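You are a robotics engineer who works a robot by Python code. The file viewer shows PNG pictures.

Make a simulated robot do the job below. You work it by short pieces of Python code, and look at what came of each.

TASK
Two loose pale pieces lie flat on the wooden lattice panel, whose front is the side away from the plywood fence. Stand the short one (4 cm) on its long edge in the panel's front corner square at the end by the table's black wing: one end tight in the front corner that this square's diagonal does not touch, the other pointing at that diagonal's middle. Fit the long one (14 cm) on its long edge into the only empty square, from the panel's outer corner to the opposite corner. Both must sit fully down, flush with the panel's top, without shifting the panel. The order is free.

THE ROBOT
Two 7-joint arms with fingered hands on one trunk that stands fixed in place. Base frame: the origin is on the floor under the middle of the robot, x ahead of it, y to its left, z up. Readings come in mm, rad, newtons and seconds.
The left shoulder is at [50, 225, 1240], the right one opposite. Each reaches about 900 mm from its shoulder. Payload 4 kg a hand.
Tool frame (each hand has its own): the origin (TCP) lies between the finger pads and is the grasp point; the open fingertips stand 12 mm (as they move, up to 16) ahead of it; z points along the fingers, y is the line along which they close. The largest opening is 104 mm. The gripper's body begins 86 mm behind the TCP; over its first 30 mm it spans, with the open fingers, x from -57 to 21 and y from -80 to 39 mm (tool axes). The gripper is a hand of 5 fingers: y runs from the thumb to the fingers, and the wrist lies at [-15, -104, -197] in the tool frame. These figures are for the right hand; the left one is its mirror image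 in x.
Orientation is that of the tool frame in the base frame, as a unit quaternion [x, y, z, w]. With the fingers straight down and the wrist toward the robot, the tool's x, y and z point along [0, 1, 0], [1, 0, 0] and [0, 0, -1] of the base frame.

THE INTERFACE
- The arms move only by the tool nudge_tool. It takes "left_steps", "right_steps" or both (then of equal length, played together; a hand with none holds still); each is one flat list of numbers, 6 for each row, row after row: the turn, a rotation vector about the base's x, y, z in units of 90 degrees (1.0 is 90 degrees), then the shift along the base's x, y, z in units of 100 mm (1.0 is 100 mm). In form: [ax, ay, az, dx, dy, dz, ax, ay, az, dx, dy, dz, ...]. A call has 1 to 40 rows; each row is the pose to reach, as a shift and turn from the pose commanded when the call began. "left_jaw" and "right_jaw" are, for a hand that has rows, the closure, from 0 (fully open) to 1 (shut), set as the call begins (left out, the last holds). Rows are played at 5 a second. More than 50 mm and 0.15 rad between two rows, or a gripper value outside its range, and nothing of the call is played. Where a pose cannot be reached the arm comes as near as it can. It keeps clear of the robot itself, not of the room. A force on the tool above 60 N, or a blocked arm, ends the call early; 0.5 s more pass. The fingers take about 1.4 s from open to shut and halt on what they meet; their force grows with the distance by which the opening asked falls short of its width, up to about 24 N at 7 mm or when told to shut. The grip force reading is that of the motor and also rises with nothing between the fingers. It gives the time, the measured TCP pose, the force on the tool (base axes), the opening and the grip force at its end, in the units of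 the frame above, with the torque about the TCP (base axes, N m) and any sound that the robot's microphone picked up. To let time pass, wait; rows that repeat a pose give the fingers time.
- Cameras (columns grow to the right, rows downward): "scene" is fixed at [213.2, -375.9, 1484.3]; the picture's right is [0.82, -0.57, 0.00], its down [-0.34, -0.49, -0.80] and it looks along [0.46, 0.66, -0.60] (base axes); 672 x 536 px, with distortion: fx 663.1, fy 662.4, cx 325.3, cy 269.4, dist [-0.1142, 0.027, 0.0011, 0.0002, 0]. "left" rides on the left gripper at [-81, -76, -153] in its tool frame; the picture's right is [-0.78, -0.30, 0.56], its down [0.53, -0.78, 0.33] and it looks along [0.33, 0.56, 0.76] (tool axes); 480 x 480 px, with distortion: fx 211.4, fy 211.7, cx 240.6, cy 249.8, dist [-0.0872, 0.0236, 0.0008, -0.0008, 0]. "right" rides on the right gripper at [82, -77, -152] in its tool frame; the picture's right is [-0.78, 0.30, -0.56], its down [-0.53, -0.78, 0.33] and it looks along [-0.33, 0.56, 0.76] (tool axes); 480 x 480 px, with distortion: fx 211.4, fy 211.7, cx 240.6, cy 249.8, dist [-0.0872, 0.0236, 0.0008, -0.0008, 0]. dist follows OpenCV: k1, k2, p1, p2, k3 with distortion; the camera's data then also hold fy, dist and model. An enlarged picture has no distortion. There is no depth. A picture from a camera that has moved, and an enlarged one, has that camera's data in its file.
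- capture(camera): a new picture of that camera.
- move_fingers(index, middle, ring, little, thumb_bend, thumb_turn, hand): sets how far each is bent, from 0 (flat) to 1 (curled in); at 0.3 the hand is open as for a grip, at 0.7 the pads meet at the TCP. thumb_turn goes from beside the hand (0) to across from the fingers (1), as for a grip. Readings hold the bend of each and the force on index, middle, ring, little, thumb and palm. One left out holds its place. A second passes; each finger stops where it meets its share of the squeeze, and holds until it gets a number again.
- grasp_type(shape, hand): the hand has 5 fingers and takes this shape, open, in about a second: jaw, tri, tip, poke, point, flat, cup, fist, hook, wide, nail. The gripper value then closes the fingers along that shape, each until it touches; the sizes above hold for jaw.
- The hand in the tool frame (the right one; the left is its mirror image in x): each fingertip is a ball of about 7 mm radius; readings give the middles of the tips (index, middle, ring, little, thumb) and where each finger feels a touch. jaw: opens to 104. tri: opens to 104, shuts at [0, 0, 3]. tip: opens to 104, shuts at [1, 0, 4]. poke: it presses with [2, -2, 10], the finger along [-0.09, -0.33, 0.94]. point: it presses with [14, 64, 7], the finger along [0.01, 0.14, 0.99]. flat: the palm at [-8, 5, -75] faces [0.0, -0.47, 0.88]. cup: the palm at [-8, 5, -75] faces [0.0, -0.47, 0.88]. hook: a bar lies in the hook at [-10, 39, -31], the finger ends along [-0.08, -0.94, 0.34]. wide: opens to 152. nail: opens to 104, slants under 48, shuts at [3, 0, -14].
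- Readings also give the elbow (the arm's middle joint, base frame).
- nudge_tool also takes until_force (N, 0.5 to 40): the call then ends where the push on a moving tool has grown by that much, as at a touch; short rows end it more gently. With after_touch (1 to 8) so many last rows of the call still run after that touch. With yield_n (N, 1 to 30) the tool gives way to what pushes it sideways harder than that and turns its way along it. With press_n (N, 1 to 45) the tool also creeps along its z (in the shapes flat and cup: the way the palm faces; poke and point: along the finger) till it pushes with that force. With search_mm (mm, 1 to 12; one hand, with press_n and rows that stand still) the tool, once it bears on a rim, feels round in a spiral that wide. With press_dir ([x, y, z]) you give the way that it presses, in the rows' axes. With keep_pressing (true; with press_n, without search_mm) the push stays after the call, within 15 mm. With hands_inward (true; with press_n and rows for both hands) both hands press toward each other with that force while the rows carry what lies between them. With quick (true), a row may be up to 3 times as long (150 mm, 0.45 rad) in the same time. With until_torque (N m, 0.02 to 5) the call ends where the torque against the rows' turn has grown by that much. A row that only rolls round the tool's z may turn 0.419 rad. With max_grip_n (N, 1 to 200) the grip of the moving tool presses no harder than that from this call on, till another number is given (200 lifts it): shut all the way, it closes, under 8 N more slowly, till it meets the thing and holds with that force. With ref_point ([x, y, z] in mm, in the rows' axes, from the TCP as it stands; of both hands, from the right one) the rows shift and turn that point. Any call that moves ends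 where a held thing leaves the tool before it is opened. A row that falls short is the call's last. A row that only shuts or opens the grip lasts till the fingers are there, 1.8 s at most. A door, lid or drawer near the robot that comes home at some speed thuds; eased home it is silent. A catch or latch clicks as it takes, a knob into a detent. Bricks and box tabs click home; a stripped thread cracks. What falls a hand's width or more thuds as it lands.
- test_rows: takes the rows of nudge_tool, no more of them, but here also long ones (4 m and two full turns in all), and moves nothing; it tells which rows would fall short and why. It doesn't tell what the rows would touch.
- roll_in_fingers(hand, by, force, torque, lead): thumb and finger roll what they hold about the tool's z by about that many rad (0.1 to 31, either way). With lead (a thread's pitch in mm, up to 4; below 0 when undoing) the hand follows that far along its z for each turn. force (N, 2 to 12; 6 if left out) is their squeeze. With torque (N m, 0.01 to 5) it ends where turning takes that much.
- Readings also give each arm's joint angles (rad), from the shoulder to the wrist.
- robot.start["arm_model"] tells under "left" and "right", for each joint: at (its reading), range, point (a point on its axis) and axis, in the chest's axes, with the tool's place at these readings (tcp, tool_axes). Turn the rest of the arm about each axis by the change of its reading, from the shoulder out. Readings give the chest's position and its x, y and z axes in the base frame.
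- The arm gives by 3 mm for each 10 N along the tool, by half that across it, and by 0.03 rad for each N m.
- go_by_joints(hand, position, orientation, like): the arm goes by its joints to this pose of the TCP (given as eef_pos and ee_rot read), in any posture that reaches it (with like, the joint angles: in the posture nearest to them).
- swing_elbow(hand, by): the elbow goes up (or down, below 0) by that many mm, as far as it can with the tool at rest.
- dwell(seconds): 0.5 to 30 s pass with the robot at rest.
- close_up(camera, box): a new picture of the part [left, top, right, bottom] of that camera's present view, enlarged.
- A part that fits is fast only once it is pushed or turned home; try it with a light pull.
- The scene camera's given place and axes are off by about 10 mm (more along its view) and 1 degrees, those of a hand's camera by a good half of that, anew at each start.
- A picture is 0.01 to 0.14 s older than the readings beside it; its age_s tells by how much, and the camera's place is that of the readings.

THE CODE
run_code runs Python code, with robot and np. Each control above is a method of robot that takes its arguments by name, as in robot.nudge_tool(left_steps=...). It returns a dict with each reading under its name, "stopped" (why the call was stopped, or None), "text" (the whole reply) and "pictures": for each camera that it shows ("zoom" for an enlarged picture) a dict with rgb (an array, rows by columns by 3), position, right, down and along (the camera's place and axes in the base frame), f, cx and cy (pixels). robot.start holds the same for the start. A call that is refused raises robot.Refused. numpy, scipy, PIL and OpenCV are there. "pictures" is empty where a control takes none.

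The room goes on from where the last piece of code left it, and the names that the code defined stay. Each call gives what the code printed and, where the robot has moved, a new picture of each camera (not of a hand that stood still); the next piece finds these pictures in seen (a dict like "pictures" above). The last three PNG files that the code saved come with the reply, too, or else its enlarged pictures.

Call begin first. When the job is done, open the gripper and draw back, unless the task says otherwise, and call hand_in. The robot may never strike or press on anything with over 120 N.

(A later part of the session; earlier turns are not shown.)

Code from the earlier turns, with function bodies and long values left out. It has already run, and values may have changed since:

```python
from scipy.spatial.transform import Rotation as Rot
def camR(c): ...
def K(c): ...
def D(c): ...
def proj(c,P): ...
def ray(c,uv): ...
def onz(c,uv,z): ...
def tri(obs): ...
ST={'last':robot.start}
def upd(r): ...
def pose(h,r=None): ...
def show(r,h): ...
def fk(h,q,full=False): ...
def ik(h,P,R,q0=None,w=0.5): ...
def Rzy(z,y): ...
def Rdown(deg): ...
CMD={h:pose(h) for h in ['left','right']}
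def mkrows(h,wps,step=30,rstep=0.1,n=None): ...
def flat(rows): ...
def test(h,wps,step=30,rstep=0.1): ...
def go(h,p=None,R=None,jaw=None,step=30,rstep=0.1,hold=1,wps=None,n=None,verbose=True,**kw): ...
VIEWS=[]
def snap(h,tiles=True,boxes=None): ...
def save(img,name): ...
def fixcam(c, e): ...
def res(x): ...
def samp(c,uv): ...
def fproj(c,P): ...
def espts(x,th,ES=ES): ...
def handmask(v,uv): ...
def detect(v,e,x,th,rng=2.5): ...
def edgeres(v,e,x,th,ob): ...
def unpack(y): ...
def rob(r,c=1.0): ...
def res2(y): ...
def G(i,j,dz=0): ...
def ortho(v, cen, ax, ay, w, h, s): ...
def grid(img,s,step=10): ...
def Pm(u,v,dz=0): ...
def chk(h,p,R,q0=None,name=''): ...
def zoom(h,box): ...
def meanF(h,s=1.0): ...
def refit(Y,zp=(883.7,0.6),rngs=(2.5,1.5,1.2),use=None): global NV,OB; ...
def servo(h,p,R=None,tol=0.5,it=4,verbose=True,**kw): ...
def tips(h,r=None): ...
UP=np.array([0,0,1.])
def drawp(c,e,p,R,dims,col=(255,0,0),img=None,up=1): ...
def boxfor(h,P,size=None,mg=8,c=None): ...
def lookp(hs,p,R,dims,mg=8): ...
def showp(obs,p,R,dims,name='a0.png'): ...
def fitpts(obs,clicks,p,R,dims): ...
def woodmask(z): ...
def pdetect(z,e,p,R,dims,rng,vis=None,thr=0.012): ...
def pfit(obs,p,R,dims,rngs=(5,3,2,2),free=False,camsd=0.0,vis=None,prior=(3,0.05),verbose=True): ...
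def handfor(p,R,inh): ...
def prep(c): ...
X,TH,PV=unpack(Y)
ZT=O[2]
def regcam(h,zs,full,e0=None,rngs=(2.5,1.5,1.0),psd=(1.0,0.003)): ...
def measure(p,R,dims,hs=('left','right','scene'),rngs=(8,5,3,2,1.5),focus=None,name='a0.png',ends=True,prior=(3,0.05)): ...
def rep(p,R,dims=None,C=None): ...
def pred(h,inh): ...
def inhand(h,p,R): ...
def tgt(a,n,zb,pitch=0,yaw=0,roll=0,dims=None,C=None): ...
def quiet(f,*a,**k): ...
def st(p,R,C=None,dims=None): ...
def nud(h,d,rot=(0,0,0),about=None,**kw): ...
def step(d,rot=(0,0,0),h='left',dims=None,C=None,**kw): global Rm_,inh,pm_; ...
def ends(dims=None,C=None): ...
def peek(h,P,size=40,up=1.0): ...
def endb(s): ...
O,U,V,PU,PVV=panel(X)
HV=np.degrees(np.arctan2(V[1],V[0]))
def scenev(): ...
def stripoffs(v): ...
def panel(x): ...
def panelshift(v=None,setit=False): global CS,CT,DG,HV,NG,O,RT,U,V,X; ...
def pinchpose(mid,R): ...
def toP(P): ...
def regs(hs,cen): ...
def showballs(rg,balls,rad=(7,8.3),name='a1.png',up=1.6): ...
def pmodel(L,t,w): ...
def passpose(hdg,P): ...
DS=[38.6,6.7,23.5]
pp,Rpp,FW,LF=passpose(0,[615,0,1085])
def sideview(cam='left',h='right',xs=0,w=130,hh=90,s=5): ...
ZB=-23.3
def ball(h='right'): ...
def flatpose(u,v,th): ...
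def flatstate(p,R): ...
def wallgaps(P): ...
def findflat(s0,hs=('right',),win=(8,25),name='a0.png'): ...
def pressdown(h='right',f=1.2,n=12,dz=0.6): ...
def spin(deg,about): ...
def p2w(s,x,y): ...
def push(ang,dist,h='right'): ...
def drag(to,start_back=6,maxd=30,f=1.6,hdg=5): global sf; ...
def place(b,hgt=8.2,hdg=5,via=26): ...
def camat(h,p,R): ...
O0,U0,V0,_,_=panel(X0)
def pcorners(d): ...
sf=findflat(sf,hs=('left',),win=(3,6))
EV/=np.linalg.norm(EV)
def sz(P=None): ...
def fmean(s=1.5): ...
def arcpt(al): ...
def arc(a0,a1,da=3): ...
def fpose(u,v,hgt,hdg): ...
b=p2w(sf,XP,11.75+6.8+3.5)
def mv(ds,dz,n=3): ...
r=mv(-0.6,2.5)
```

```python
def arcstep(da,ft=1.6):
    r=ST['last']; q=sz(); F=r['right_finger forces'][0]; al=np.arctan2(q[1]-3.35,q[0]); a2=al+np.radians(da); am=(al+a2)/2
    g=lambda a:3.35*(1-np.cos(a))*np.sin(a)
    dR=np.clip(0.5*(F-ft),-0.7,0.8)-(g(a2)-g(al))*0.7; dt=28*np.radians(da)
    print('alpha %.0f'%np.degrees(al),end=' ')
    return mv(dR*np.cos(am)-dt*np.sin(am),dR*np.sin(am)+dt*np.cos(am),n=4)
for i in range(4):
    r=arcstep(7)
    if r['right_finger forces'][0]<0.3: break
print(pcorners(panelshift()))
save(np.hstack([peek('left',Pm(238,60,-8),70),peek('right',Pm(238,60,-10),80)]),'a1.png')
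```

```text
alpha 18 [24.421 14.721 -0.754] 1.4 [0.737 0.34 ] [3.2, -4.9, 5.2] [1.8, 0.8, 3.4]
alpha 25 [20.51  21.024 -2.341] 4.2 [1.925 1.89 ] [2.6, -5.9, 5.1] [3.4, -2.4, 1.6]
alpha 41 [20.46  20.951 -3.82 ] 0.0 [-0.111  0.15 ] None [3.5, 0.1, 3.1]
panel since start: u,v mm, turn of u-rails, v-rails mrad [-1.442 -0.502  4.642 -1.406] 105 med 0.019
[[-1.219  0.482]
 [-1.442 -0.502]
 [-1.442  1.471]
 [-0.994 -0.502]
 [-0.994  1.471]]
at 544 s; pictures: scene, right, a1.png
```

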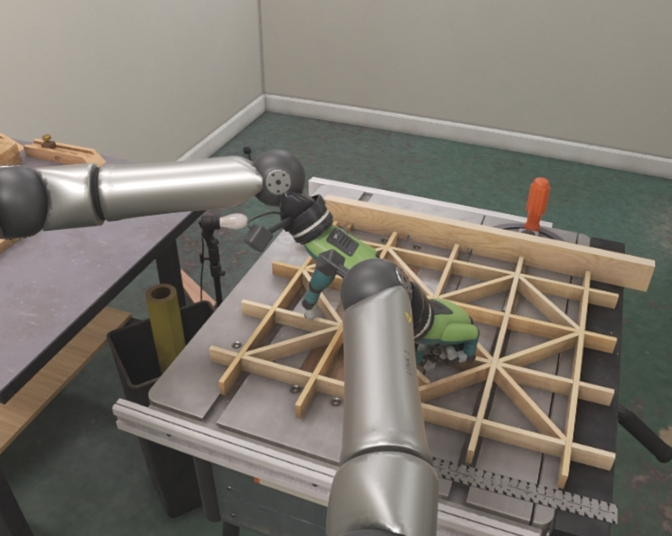

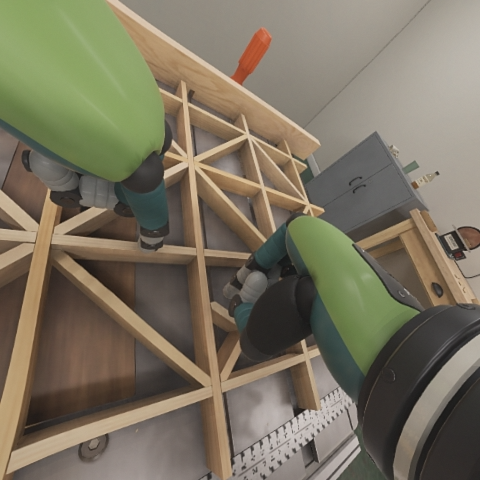

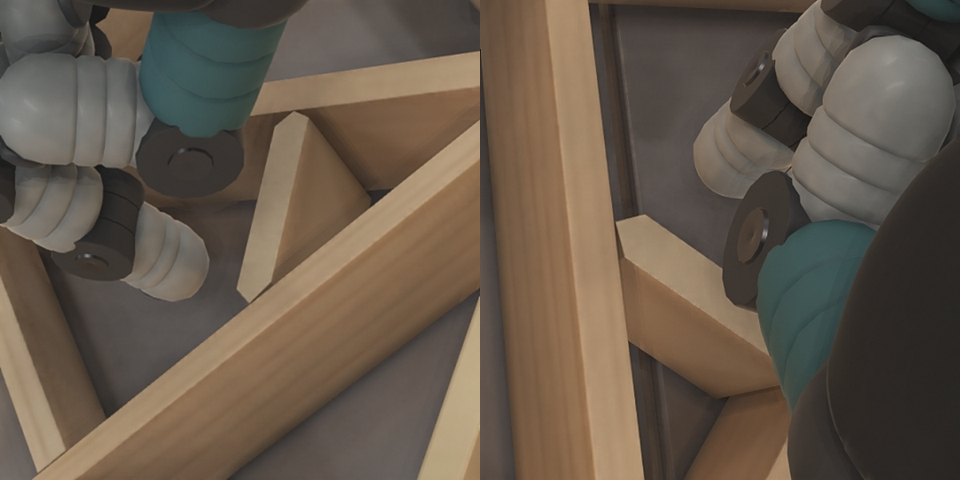

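```python
r=go('right',wps=[(CMD['right'][0]+EV*4+UP*5,CMD['right'][1]),(CMD['right'][0]+EV*10+UP*30-LF*12,CMD['right'][1])],step=5,hold=3,verbose=False)
def standpose(u,v,th,tilt=0):
    a=np.arctan2(U[1],U[0])+np.radians(th); x=np.array([np.cos(a),np.sin(a),0]); R=Rot.from_matrix(np.c_[x,np.cross(UP,x),UP])*Rot.from_rotvec([np.radians(tilt),0,0])
    return Pm(u,v,ZB)+R.apply([0,0,11.75]),R
hb=p2w(sf,0,-11.75); pS,RS=standpose(*hb,sf[2])
rg=regs(['right','left','scene'],pS); obs=[(h,z,e) for h,(z,e) in rg.items()][:2]
pS,RS,_,_=pfit(obs,pS,RS,DS,rngs=(14,10,6,4,2,1.5),camsd=0.05,prior=(3,0.15)); showp(obs,pS,RS,DS)
print(toP(pS),flatstate(pS,RS),RS.as_matrix().T@np.c_[U,V,UP],wallgaps(pS+RS.apply(pmodel(*DS)[0])))
```

```text
right reg 51 0.046 [ 0.462 -0.394  0.91   0.45   0.765  1.477]
left reg 75 0.047 [-0.258  0.095  1.004 -1.781  0.852  1.138]
scene reg 84 0.029 [ 0.949 -0.207  0.71   0.22   0.311  0.596]
n [59, 42] med px 0.26 dims [38.6  6.7 23.5] sd [0.071 0.084 0.133 0.002 0.001 0.001] de [-0.027 -0.036  0.015  0.022 -0.039 -0.014]
[231.772  50.072 -11.646] [231.772  50.072 -36.452] [[ 0.804 -0.589  0.004]
 [ 0.594  0.808  0.003]
 [-0.006 -0.     1.   ]] [ 0.224 40.155 -0.874]
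at 550 s; pictures: scene, right, a0.png
```

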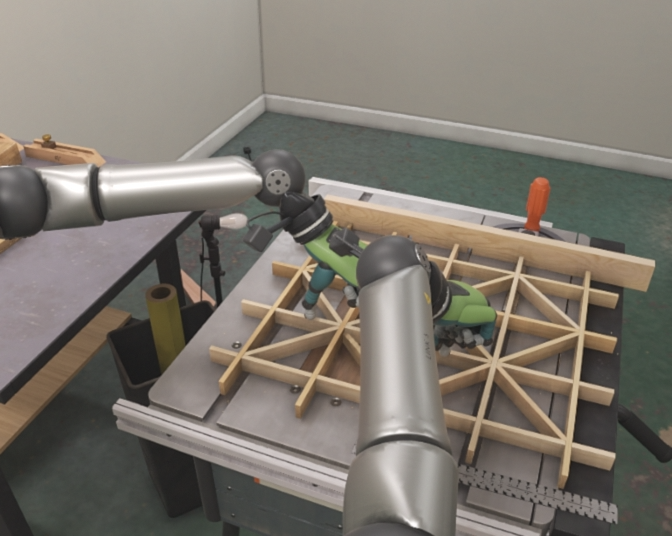

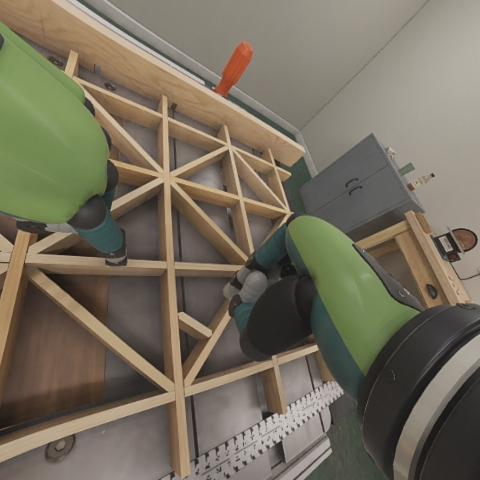

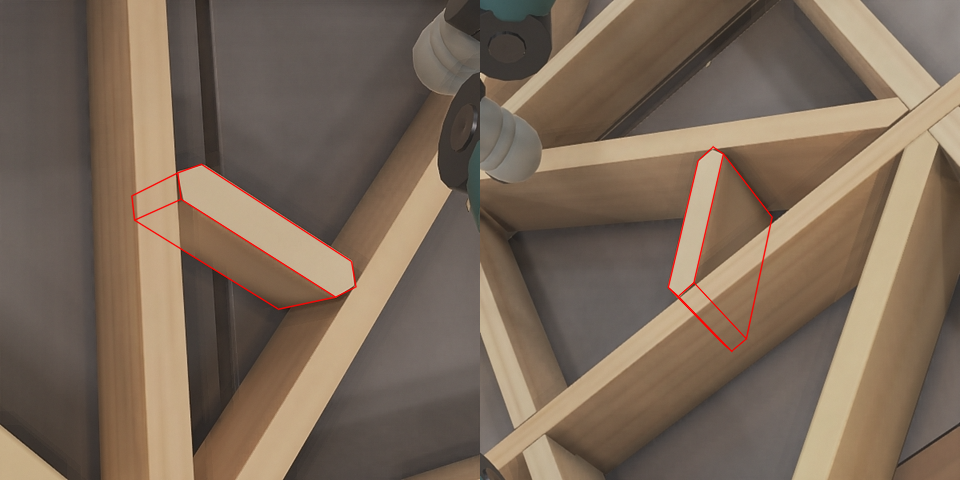

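```python
go('right',CMD['right'][0]+UP*12,hold=0,verbose=False)
r=upd(robot.grasp_type(shape='tip',hand='right'))
ex,ey=RS.apply([1,0,0]),RS.apply([0,1,0]); Rg=Rzy([0,0,-1],ey)
def pinchpose(mid,R): return mid-R.apply([0,-0.5,3.6]),R
gp=pS+ex*6+ey*0.4; gp[2]=ZT-6.5
test('right',[pinchpose(gp+UP*30,Rg),pinchpose(gp,Rg)])
r=go('right',*pinchpose(gp+UP*40,Rg),jaw=0.885,hold=5,max_grip_n=5)
r=go('right',*pinchpose(gp+UP*17,Rg),step=5,hold=5); print(r['right_fingertips'],[RS.inv().apply(t-pS) for t in tips('right')])
rg=regs(['right','left'],pS+UP*12); showballs(rg,tips('right'),rad=(6.8,7.5))
```

```text
every row is in reach
right fingertips at the last pose, as now bent (base frame): [[722.0, 41.0, 877.0], [664.0, 35.0, 927.0], [660.0, 19.0, 936.0], [659.0, 8.0, 943.0], [611.0, 46.0, 877.0]]
right t 556.3 stop: None pos [667.9  43.6 919.6] err [-0.356  1.217 -1.054] rerr [-0.006 -0.006  0.002] F [-0.7, -1.1, -0.2] open 11.4 gf 0.1 [0.0, 0.1, 0.0, 0.0, 0.0, 0.0]
   > right joints allow a turn about the tool's z of: [1.047, -1.745]
right t 558.5 stop: None pos [667.   43.6 897.1] err [-1.256  1.217 -0.554] rerr [-0.006 -0.006  0.002] F [0.0, -1.1, -1.3] open 12.3 gf 0.1 [0.0, 0.1, 0.0, 0.1, 0.1, 0.0]
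   > right joints allow a turn about the tool's z of: [0.873, -1.571]
[[1.3, 13.3, 3.7], [-9.0, -3.0, -46.8], [-24.7, -7.4, -54.6], [-36.2, -7.9, -62.2], [-0.3, -14.0, 2.9]] [array([ 3.621, 12.987, 21.501]), array([  5.286, -14.311,  22.239])]
right reg 45 0.052 [-0.104 -0.322  2.285 -1.721 -0.315  1.066]
left reg 68 0.058 [-0.192  0.173  0.966 -2.16   0.835  0.838]
at 559 s; pictures: scene, right, a1.png
```

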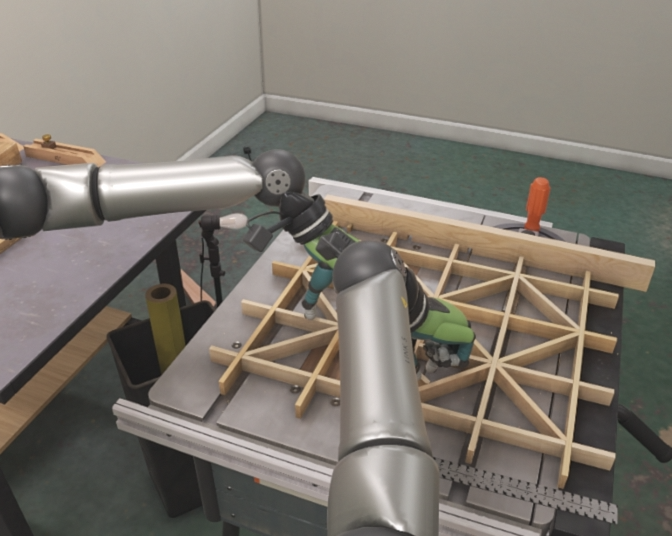

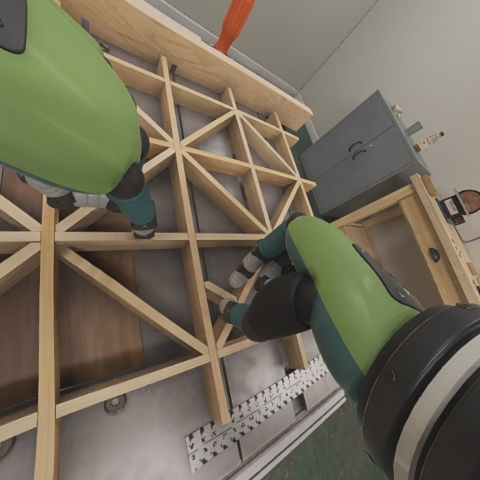

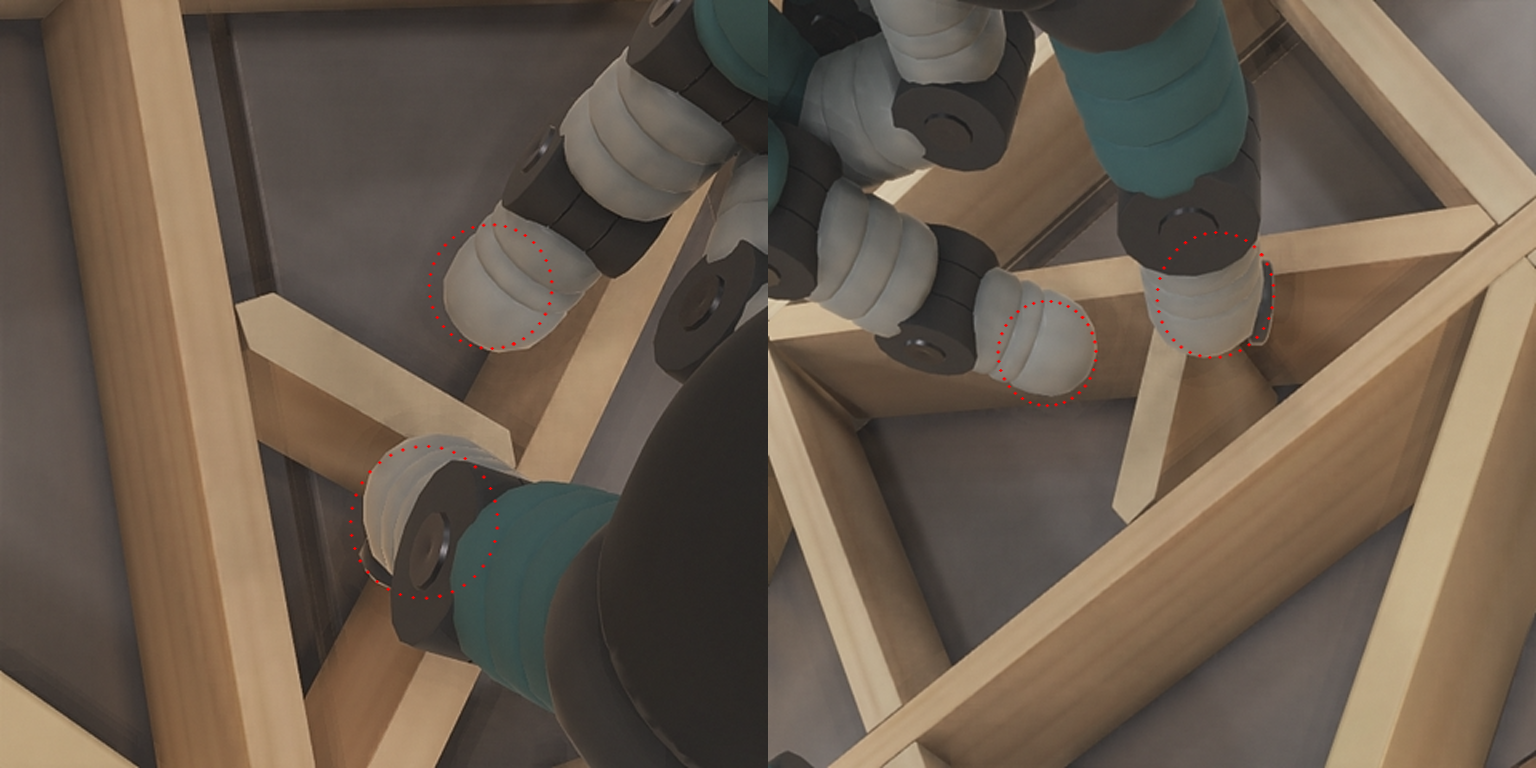

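```python
def trib(rg,pts,up=1.6):
    o=[]
    for (h,(z,e)),q in zip(rg.items(),pts):
        k=up*480/z['rgb'].shape[0]; o.append((fixcam(z,e),(np.array(q)+0.5)/k-0.5))
    return tri(o)
for pts in ([(505,291),(278,345)],[(438,508),(440,294)]):
    P,er=trib(rg,pts); print(RS.inv().apply(P-pS),er,wallgaps(P))
r=go('right',CMD['right'][0]-UP*10.5,step=2,hold=4,until_force=3); print([RS.inv().apply(t-pS) for t in tips('right')])
rg=regs(['right','left'],pS+UP*12); showballs(rg,tips('right'),rad=(6.8,7.5))
```

```text
[ 5.632 13.75  21.109] [np.float64(0.16786862718719325), np.float64(0.16786862718740928)] [28.418 44.945 14.896]
[  7.063 -11.981  20.877] [np.float64(0.12548617978553123), np.float64(0.1254861797855855)] [14.414 66.492  9.563]
right t 563.6 stop: None pos [667.   43.7 886.9] err [-1.256  1.317 -0.254] rerr [-0.006 -0.006  0.002] F [-0.5, -0.5, -0.6] open 12.3 gf 0.1 [0.0, 0.0, 0.0, 0.1, 0.0, 0.0]
   > right joints allow a turn about the tool's z of: [0.873, -1.571]
[array([ 3.476, 12.947, 11.301]), array([  5.141, -14.351,  12.04 ])]
right reg 41 0.052 [-0.569  0.2    0.131  0.387 -0.677  0.25 ]
left reg 69 0.060 [-0.233  0.027  0.873 -1.51   1.074  0.585]
at 564 s; pictures: scene, right, a1.png
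```

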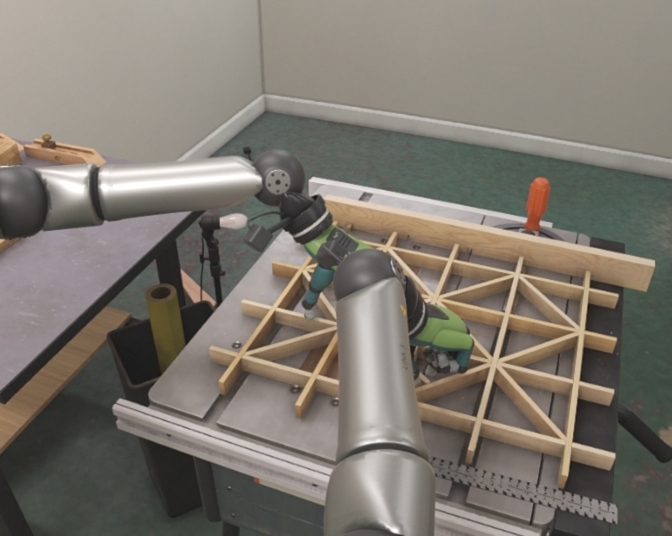

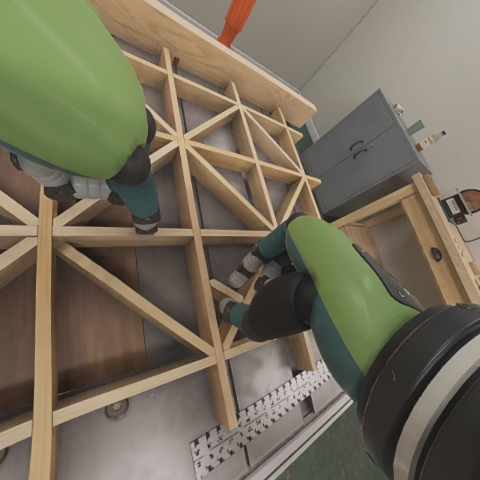

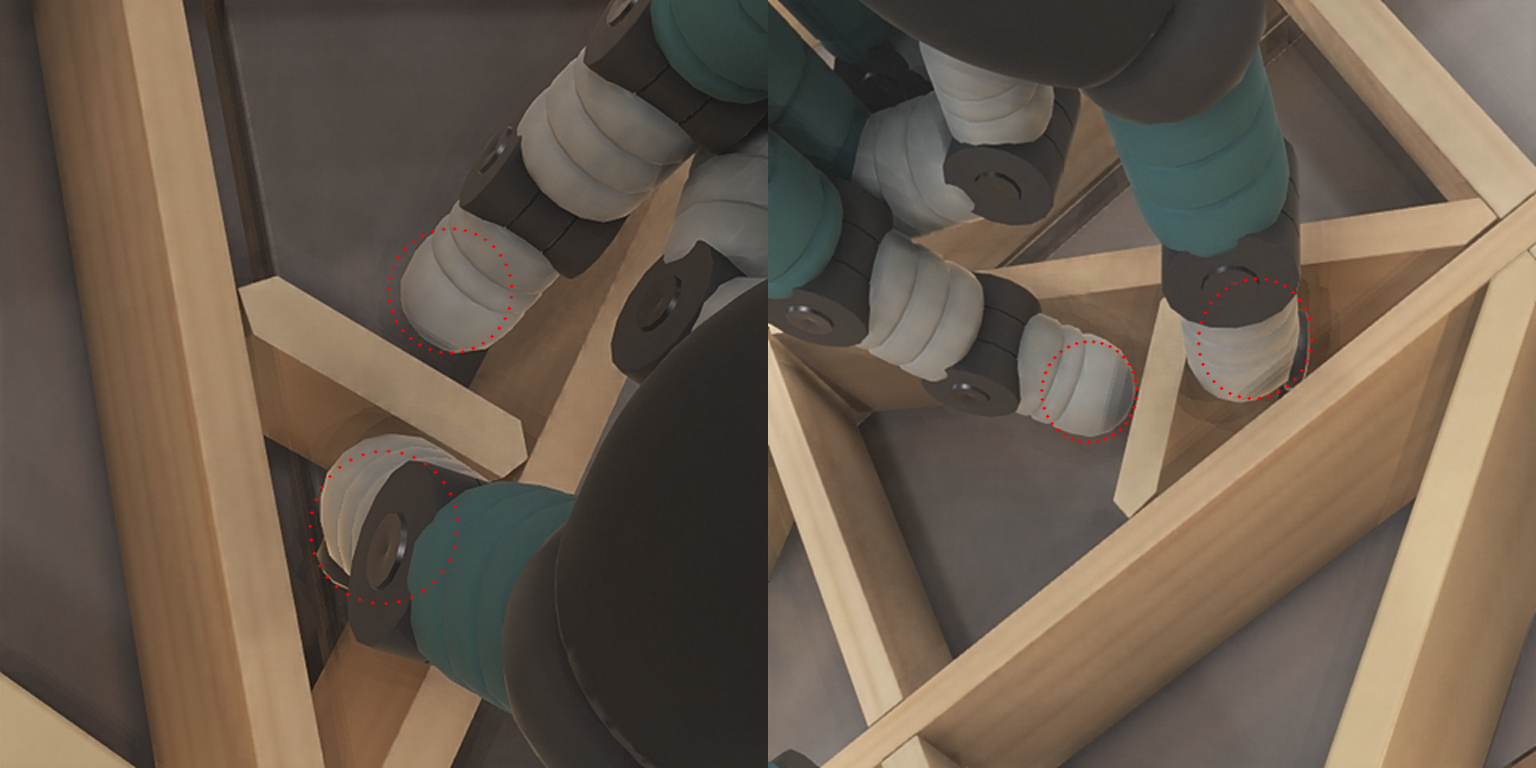

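```python
r=go('right',CMD['right'][0]-UP*6.2,step=1.5,hold=4,until_force=3); print([RS.inv().apply(t-pS) for t in tips('right')])
if max(r['right_finger forces'])<0.5:
    r=go('right',jaw=1.0,hold=8,max_grip_n=4); print(r.get('right_touch'),r['right_fingertips'],r['right_mean force'])
rg=regs(['right','left'],pS+UP*8); obs=[(h,z,e) for h,(z,e) in rg.items()]
p_,R_,_,_=pfit(obs,pS,RS,DS,rngs=(10,6,4,2,1.5),camsd=0.05,prior=(3,0.15)); showp(obs,p_,R_,DS)
print(RS.inv().apply(p_-pS),np.degrees((RS.inv()*R_).as_rotvec()))
```

```text
right t 568.1 stop: None pos [669.8  43.6 880.6] err [ 1.544  1.217 -0.354] rerr [-0.006 -0.006  0.002] F [0.1, 0.1, 0.2] open 12.3 gf 0.1 [0.1, 0.0, 0.1, 0.0, 0.1, 0.1]
   > right joints allow a turn about the tool's z of: [0.873, -1.571]
[array([ 3.43 , 15.727,  4.992]), array([  5.095, -11.571,   5.73 ])]
right t 570.4 stop: None pos [669.8  43.6 880.6] err [ 1.544  1.217 -0.354] rerr [-0.006 -0.006  0.002] F [-0.5, 0.2, 1.0] open 3.3 gf 4.0 [3.9, 0.0, 0.1, 0.0, 4.0, 0.0]
   > right joints allow a turn about the tool's z of: [0.873, -1.571]
[[0.8, 2.5, 3.7], None, None, None, [-0.3, -4.1, 2.4]] [[0.9, 8.2, 4.3], [-8.1, -3.2, -55.4], [-24.8, -6.3, -62.1], [-37.6, -6.9, -68.2], [0.0, -9.5, 2.5]] [0.06, -0.11, 0.04]
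right reg 40 0.054 [ 0.147 -0.554 -0.589  1.248 -1.186 -0.725]
left reg 70 0.055 [-0.248  0.089  0.931 -1.629  0.998  0.898]
n [31, 37] med px 0.20 dims [38.6  6.7 23.5] sd [0.105 0.105 0.179 0.003 0.002 0.002] de [ 0.009 -0.013 -0.001  0.016  0.004  0.001]
[-0.509 -1.193  4.106] [-4.097 -5.736 -2.325]
at 571 s; pictures: scene, right, a0.png
```

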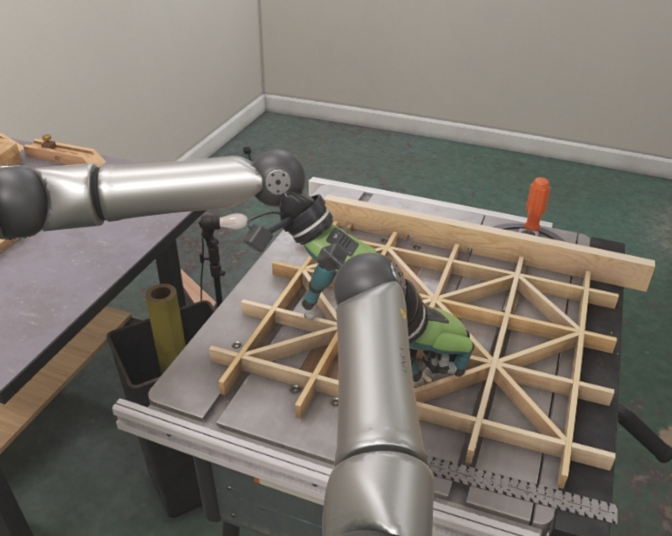

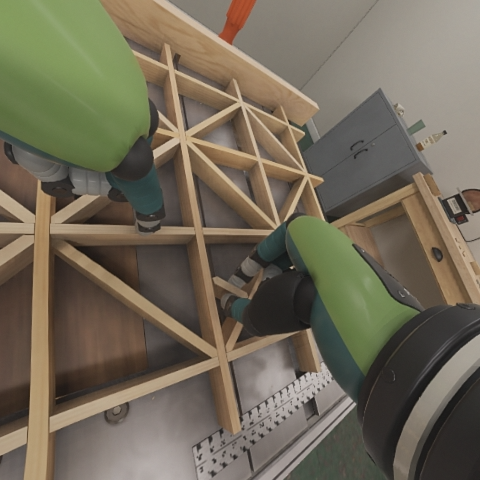

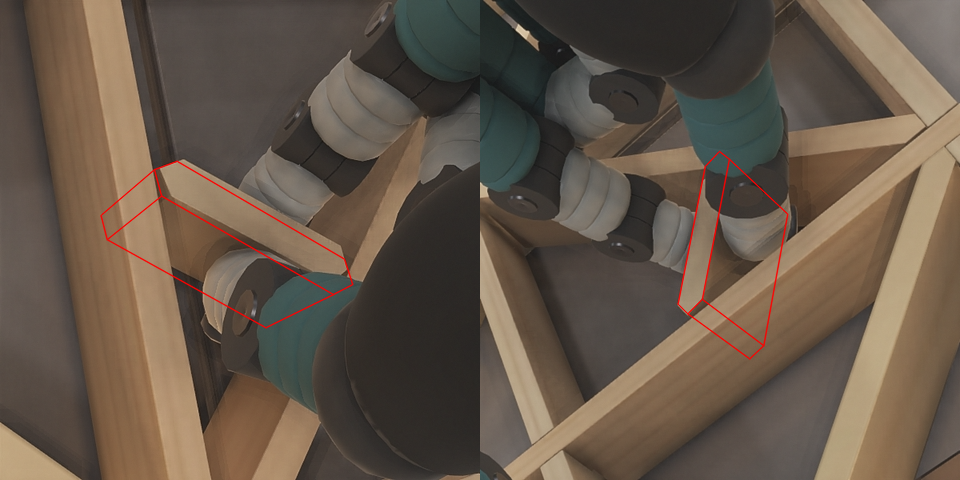

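```python
inB=inhand('right',pS+ey*1.5,RS)
p0=CMD['right'][0]; R0=CMD['right'][1]
bis=(U*np.cos(np.radians(62))+V*np.sin(np.radians(62)))
r=go('right',wps=[(p0+bis*3+UP*1.5,R0),(p0+bis*9+UP*5,R0)],step=1.5,hold=3); print(r['right_touch'],r['right_mean force'])
z0=peek('right',pred('right',inB)[0],80)
r=upd(robot.dwell(seconds=3)); print(r['right_touch'],r['right_finger forces'])
z1=peek('right',pred('right',inB)[0],80)
r=go('right',p0+bis*14+UP*28,step=4,hold=3); print(r['right_touch'])
z2=peek('right',pred('right',inB)[0],80)
save(np.hstack([z0,z1,z2,peek('left',pred('right',inB)[0],70)]),'a1.png')
```

```text
right t 575.3 stop: None pos [676.9  44.8 885.6] err [-0.333  1.509 -0.354] rerr [-0.006 -0.006  0.002] F [0.9, 0.9, 0.7] open 3.3 gf 3.9 [3.9, 0.1, 0.1, 0.0, 3.9, 0.0]
   > right joints allow a turn about the tool's z of: [0.873, -1.571]
[[1.6, 2.6, 3.7], None, None, None, [0.4, -4.4, 3.2]] [-0.11, -0.05, 0.17]
[[0.9, 2.6, 4.5], None, None, None, [-0.3, -3.6, 3.1]] [4.0, 0.0, 0.0, 0.0, 4.0, 0.0]
right t 580.6 stop: None pos [681.   45.5 909.2] err [-1.22   1.705  0.246] rerr [-0.006 -0.006  0.002] F [-1.0, -0.2, 1.2] open 3.3 gf 4.2 [3.9, 0.0, 0.1, 0.0, 4.0, 0.0]
   > right joints allow a turn about the tool's z of: [0.873, -1.571]
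[[1.1, 2.7, 3.9], None, None, None, [0.5, -4.2, 3.3]]
at 581 s; pictures: scene, right, a1.png
```

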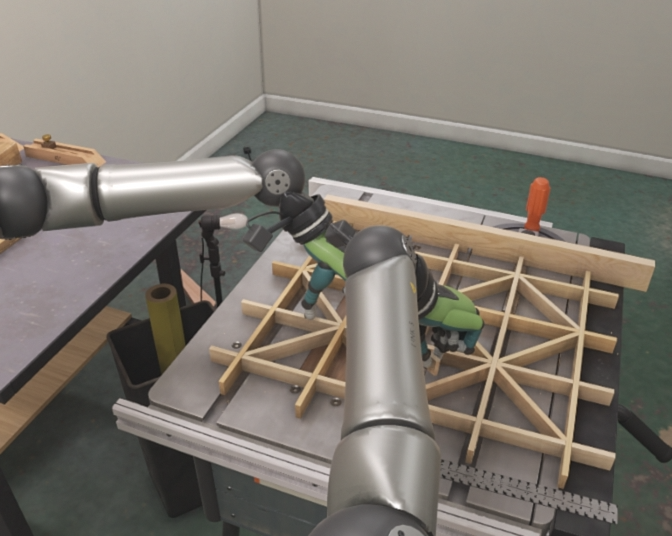

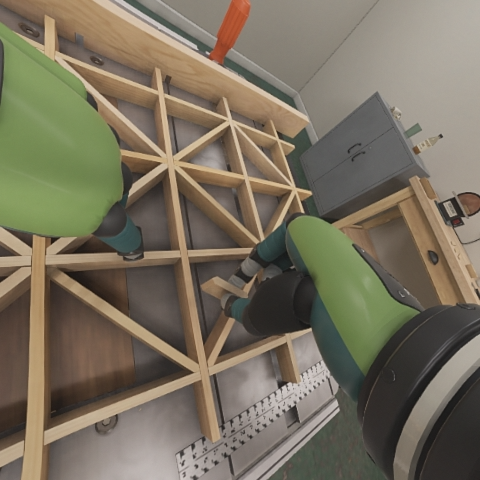

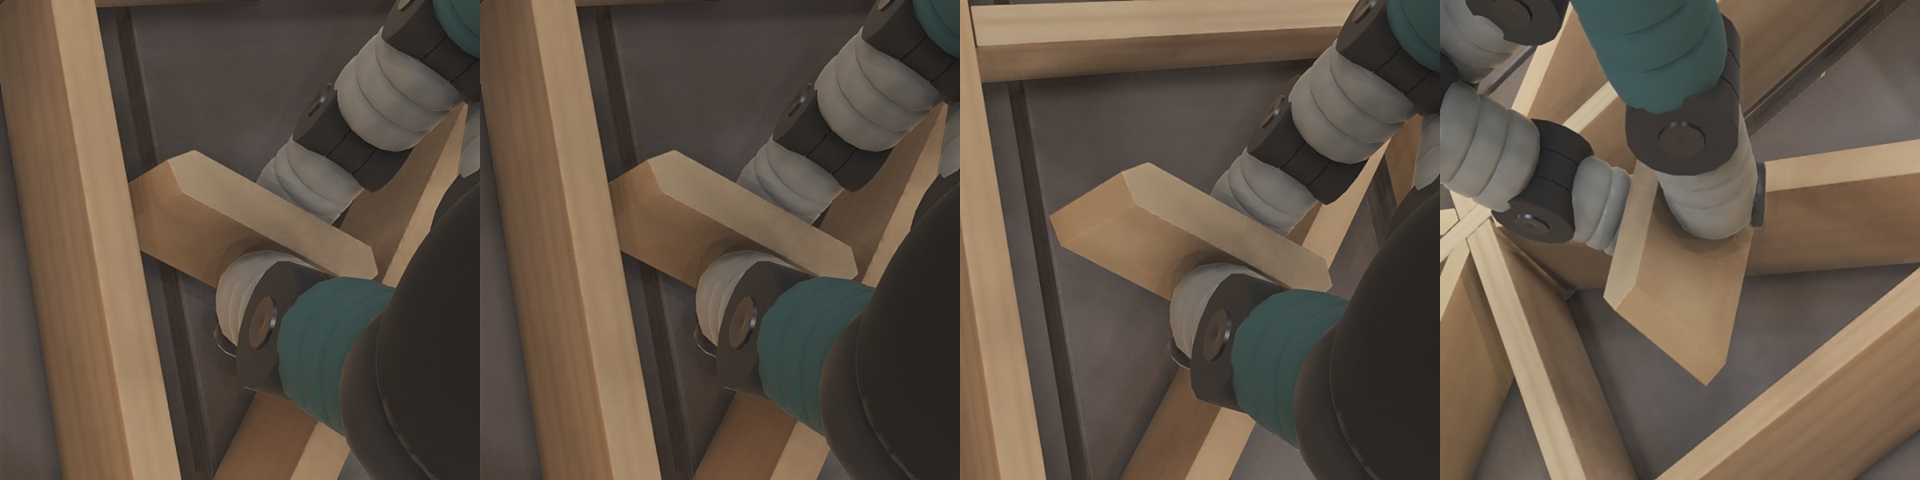

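```python
def segdist(p,q,a,b):
    t=np.linspace(0,1,9)[:,None]; X_=a+(b-a)*t; d=q-p; s=np.clip((X_-p)@d/(d@d),0,1); return np.linalg.norm(X_-(p+s[:,None]*d),axis=1).min()
def mkvis(h='right'):
    r=ST['last']; p,R=pose(h); ft=np.array(r[h+'_fingertips']); i0,t0=ft[0],ft[4]; m=np.array([1 if h=='right' else -1,1,1])
    ch=[(i0,i0+m*[2,10,-12],8.5),(i0+m*[2,10,-12],i0+m*[5,18,-37],10),(i0+m*[5,18,-37],m*[13,28,-80],12),(t0,t0+[0,-10,-19],9.5),(t0+[0,-10,-19],t0+[0,-17,-52],11.5),(t0+[0,-17,-52],m*[5,-35,-85],18)]
    ch=[(p+R.apply(a),p+R.apply(b),rr) for a,b,rr in ch]
    def vis(c,P):
        d=(c-P)/np.linalg.norm(c-P)
        if any(segdist(P+d*2,c,a,b)<rr for a,b,rr in ch): return False
        if P[2]<ZT-0.8:
            q=np.array([toP(P+d*t) for t in np.linspace(0.3,1,8)*(ZT-P[2])/d[2]])
            du=np.abs((q[:,0]+PU/2)%PU-PU/2); dv=np.abs((q[:,1]+PVV/2)%PVV-PVV/2)
            if (du<3.6).any() or (dv<3.6).any() or (np.abs(q[:,0]+q[:,1]-4*PU)<5).any() or (np.abs(q[:,1]-q[:,0]+2*PU)<5).any(): return False
        return True
    return vis
def meas2(p,R,hs=('right','left'),rngs=(10,6,4,2,1.5),prior=(3,0.1),name='a0.png',clicks=None):
    rg=quiet(regs,list(hs),p); obs=[(h,z,e) for h,(z,e) in rg.items()]; ST['rg']=rg
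    p,R,_,_=pfit(obs,p,R,DS,rngs=rngs,camsd=0.05,prior=prior,vis=mkvis()); showp(obs,p,R,DS,name); return p,R
pm_,Rm_=meas2(*pred('right',inB),rngs=(14,10,6,4,2,1.5)); inB=inhand('right',pm_,Rm_)
print(toP(pm_),inB[0],inB[1].as_matrix().T)
```

```text
n [51, 34] med px 0.18 dims [38.6  6.7 23.5] sd [0.099 0.085 0.149 0.003 0.001 0.002] de [-0.019  0.022  0.003 -0.028 -0.009 -0.002]
[238.468  62.984  15.927] [ 6.226 -0.382  9.473] [[-0.999  0.047 -0.004]
 [ 0.047  0.997  0.069]
 [ 0.007  0.068 -0.998]]
at 583 s; pictures: a0.png
```

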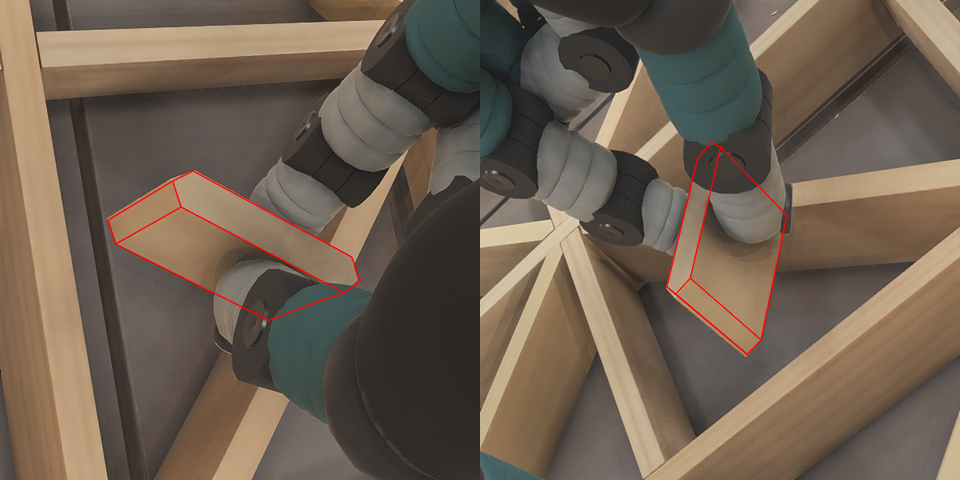

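```python
CS=Pm(3*PU+TH/2,TH/2,0)
def tgs(d,n,zb,pitch=0,yaw=0,roll=0): return tgt(d+DS[0]/2,n,zb,pitch,yaw,roll,dims=DS,C=CS)
ph,Rh=handfor(*tgs(10,0,12),inB); print(ph,Rh.as_matrix().T)
q=chk('right',ph,Rh,VIEWS[10]['q']); chk('right',*handfor(*tgs(10,0,-23.3),inB),q); chk('right',*handfor(*tgs(1,0,-23.3),inB),q)
p0,R0=CMD['right']; rv=(Rh*R0.inv()).as_rotvec()
wr=[(p0+UP*8,R0),((p0+ph)/2+UP*8,Rot.from_rotvec(rv*0.4)*R0),(ph,Rh)]
test('right',wr,step=10,rstep=0.06)
r=go('right',wps=wr,step=10,rstep=0.06,hold=3); print(r['right_joint angles'],r.get('right_touch'))
go('left',CMD['left'][0]+UP*12,step=2,hold=1)
go('left',CMD['left'][0]+UP*70,hold=2)
d=panelshift(setit=True); print(pcorners(d))
```

```text
[714.207 -59.678 916.739] [[-0.971  0.239  0.007]
 [ 0.239  0.969  0.068]
 [ 0.01   0.068 -0.998]]
 right [ 1.227  0.145 -0.986  0.532  1.6   -1.196 -1.17 ] err 0.0 0.000 margin 0.50 elbow [ 383. -259. 1132.] wrist [ 702. -178. 1106.]
 right [ 1.21   0.089 -0.975  0.397  1.613 -1.163 -1.278] err 0.0 0.000 margin 0.36 elbow [ 382. -240. 1126.] wrist [ 702. -178. 1071.]
 right [ 1.172  0.145 -0.989  0.538  1.597 -1.152 -1.198] err 0.0 0.000 margin 0.50 elbow [ 376. -259. 1114.] wrist [ 693. -176. 1071.]
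every row is in reach
right fingertips at the last pose, as now bent (base frame): [[715.0, -50.0, 913.0], [722.0, -67.0, 971.0], [736.0, -75.0, 978.0], [748.0, -79.0, 984.0], [712.0, -68.0, 913.0]]
right t 591.0 stop: None pos [714.1 -57.9 916.3] err [-0.107  1.778 -0.439] rerr [ 0.    -0.007 -0.004] F [0.1, -0.9, 0.5] open 3.9 gf 3.9 [4.0, 0.0, 0.1, 0.0, 4.1, 0.1]
   > right joints allow a turn about the tool's z of: [2.618, 0.0]
[1.208, 0.136, -0.918, 0.543, 1.531, -1.206, -1.162] [[0.5, 2.6, 4.0], None, None, None, [1.6, -4.5, 2.9]]
left t 592.6 stop: None pos [646.9 179.7 898. ] err [-0.417  0.862  0.446] rerr [0.001 0.002 0.005] F [-0.9, 0.2, -0.5] open 90.7 gf 0.2 [0.0, 0.0, 0.1, 0.1, 0.1, 0.0]
   > left joints allow a turn about the tool's z of: [1.047, -3.142]
left t 593.7 stop: None pos [647.4 179.9 969.3] err [0.083 1.062 1.746] rerr [0.    0.    0.005] F [0.6, 0.0, 0.8] open 90.8 gf 0.0 [0.0, 0.0, 0.1, 0.1, 0.1, 0.0]
   > left joints allow a turn about the tool's z of: [1.222, -3.316]
panel since start: u,v mm, turn of u-rails, v-rails mrad [-1.513 -0.377  4.487 -1.31 ] 194 med 0.019
[[-1.305  0.574]
 [-1.513 -0.377]
 [-1.513  1.53 ]
 [-1.096 -0.377]
 [-1.096  1.53 ]]
at 594 s; pictures: scene, right, left, 1230_zoom.png, 1231_zoom.png
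```

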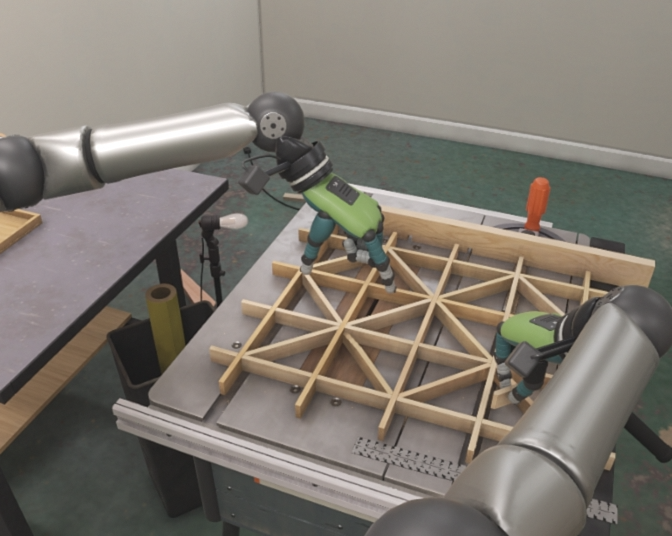

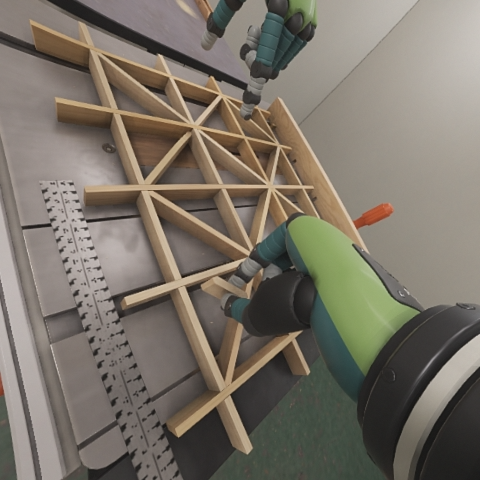

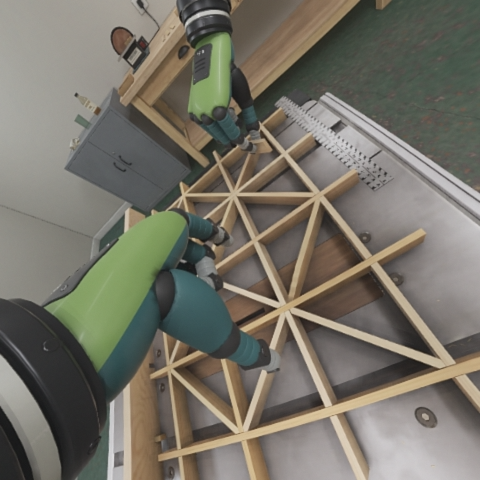

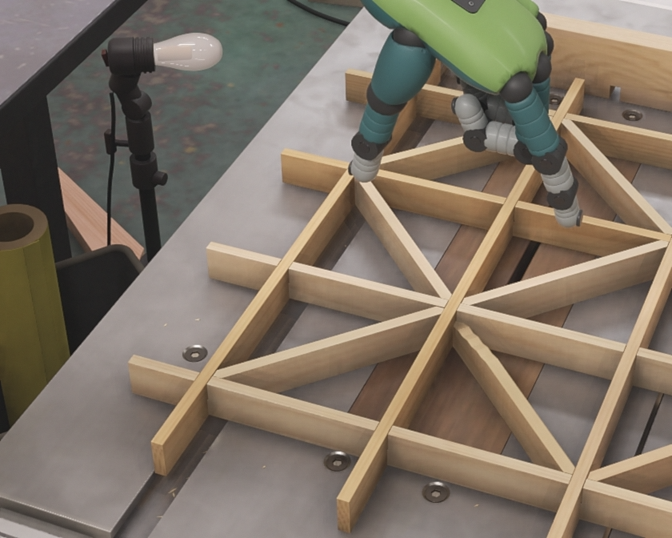

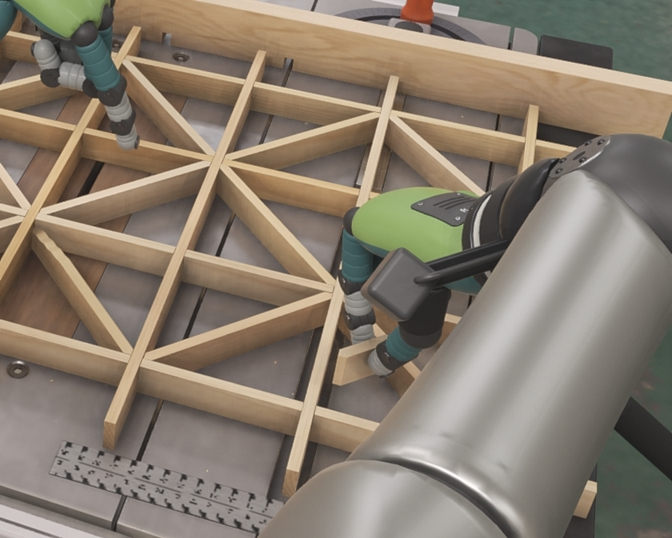

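```python
Rl=Rdown(HV-90)
r=go('left',Pm(20,187,60),Rl,jaw=0.45,hold=5,verbose=False); ft=np.array(r['left_fingertips']); print(ft[[0,4]])
ph=Pm(-3.5-7.5-5,187,-9)-Rl.apply(ft[4])
r=go('left',wps=[(ph+UP*25,Rl),(ph,Rl)],step=5,hold=3,verbose=False); print([toP(t) for t in tips('left')],r['left_finger forces'],r['left_joint angles'])
r=go('left',CMD['left'][0]+U*2.5,step=1,hold=3,verbose=False)
for i in range(16):
    r=go('left',CMD['left'][0]+U*0.4,n=2,hold=3,verbose=False); ff=r['left_finger forces']; print(toP(tips('left')[1]),ff)
    if max(ff)>0.25:
        pc=pcorners(panelshift()); print('   centre',pc[0],'worst %.2f'%np.linalg.norm(pc,axis=1).max())
        if pc[0][0]>-0.55 or max(ff)>3: break
go('left',CMD['left'][0]-U*5,step=2,hold=1,verbose=False)
go('left',CMD['left'][0]+UP*80,step=15,hold=1,verbose=False)
d=panelshift(setit=True); print(pcorners(d))
save(grid(ortho(VIEWS[8],O0+U0*345+V0*25+UP*ZB,U0,V0,100,100,7),7),'a1.png')
```

```text
[[  0.5  36.5   4.1]
 [  0.2 -37.    3. ]]
[array([ 58.143, 188.118, -10.277]), array([-15.355, 187.837,  -9.133])] [0.1, 0.0, 0.0, 0.1, 0.1, 0.0] [0.991, 0.693, -0.929, 1.007, 1.58, -1.105, -0.93]
[-13.467 186.062  -8.033] [0.1, 0.0, 0.0, 0.0, 0.0, 0.0]
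[-13.612 186.037  -7.962] [0.1, 0.1, 0.0, 0.1, 0.0, 0.0]
[-13.551 186.118  -8.033] [0.0, 0.0, 0.0, 0.0, 0.0, 0.1]
[-13.551 186.118  -8.033] [0.1, 0.0, 0.0, 0.0, 0.0, 0.1]
[-11.359 185.968  -8.833] [0.1, 0.0, 0.0, 0.0, 0.1, 0.0]
[-11.359 185.968  -8.833] [0.1, 0.1, 0.0, 0.1, 0.2, 0.0]
[-11.359 185.968  -8.833] [0.0, 0.1, 0.0, 0.0, 0.1, 0.1]
[-10.601 188.531  -7.634] [0.0, 0.1, 0.0, 0.0, 0.6, 0.0]
panel since start: u,v mm, turn of u-rails, v-rails mrad [-1.492 -0.354  4.395 -1.353] 205 med 0.021
   centre [-1.276  0.578] worst 2.13
[-10.572 188.342  -8.464] [0.0, 0.0, 0.1, 0.0, 1.0, 0.0]
panel since start: u,v mm, turn of u-rails, v-rails mrad [-1.488 -0.355  4.398 -1.351] 205 med 0.021
   centre [-1.273  0.578] worst 2.12
[-10.217 185.862  -7.533] [0.1, 0.0, 0.0, 0.1, 0.8, 0.1]
panel since start: u,v mm, turn of u-rails, v-rails mrad [-1.106 -0.182  3.702 -1.937] 205 med 0.025
   centre [-0.798  0.602] worst 1.78
[ -8.643 185.487  -7.865] [0.1, 0.1, 0.0, 0.1, 1.0, 0.1]
panel since start: u,v mm, turn of u-rails, v-rails mrad [-1.018 -0.146  3.505 -2.309] 209 med 0.024
   centre [-0.651  0.597] worst 1.69
[-10.091 186.121  -8.534] [0.1, 0.0, 0.0, 0.1, 1.1, 0.1]
panel since start: u,v mm, turn of u-rails, v-rails mrad [-1.005 -0.145  3.519 -2.353] 208 med 0.023
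   centre [-0.63   0.601] worst 1.68
[ -9.343 187.421 -10.134] [0.0, 0.0, 0.1, 0.0, 0.9, 0.0]
panel since start: u,v mm, turn of u-rails, v-rails mrad [-0.77   0.1    2.491 -3.487] 207 med 0.020
   centre [-0.215  0.628] worst 1.39
panel since start: u,v mm, turn of u-rails, v-rails mrad [-0.783  0.104  2.465 -3.706] 222 med 0.023
[[-0.194  0.627]
 [-0.783  0.104]
 [-0.783  1.152]
 [ 0.399  0.104]
 [ 0.399  1.152]]
at 620 s; pictures: scene, left, a1.png
```

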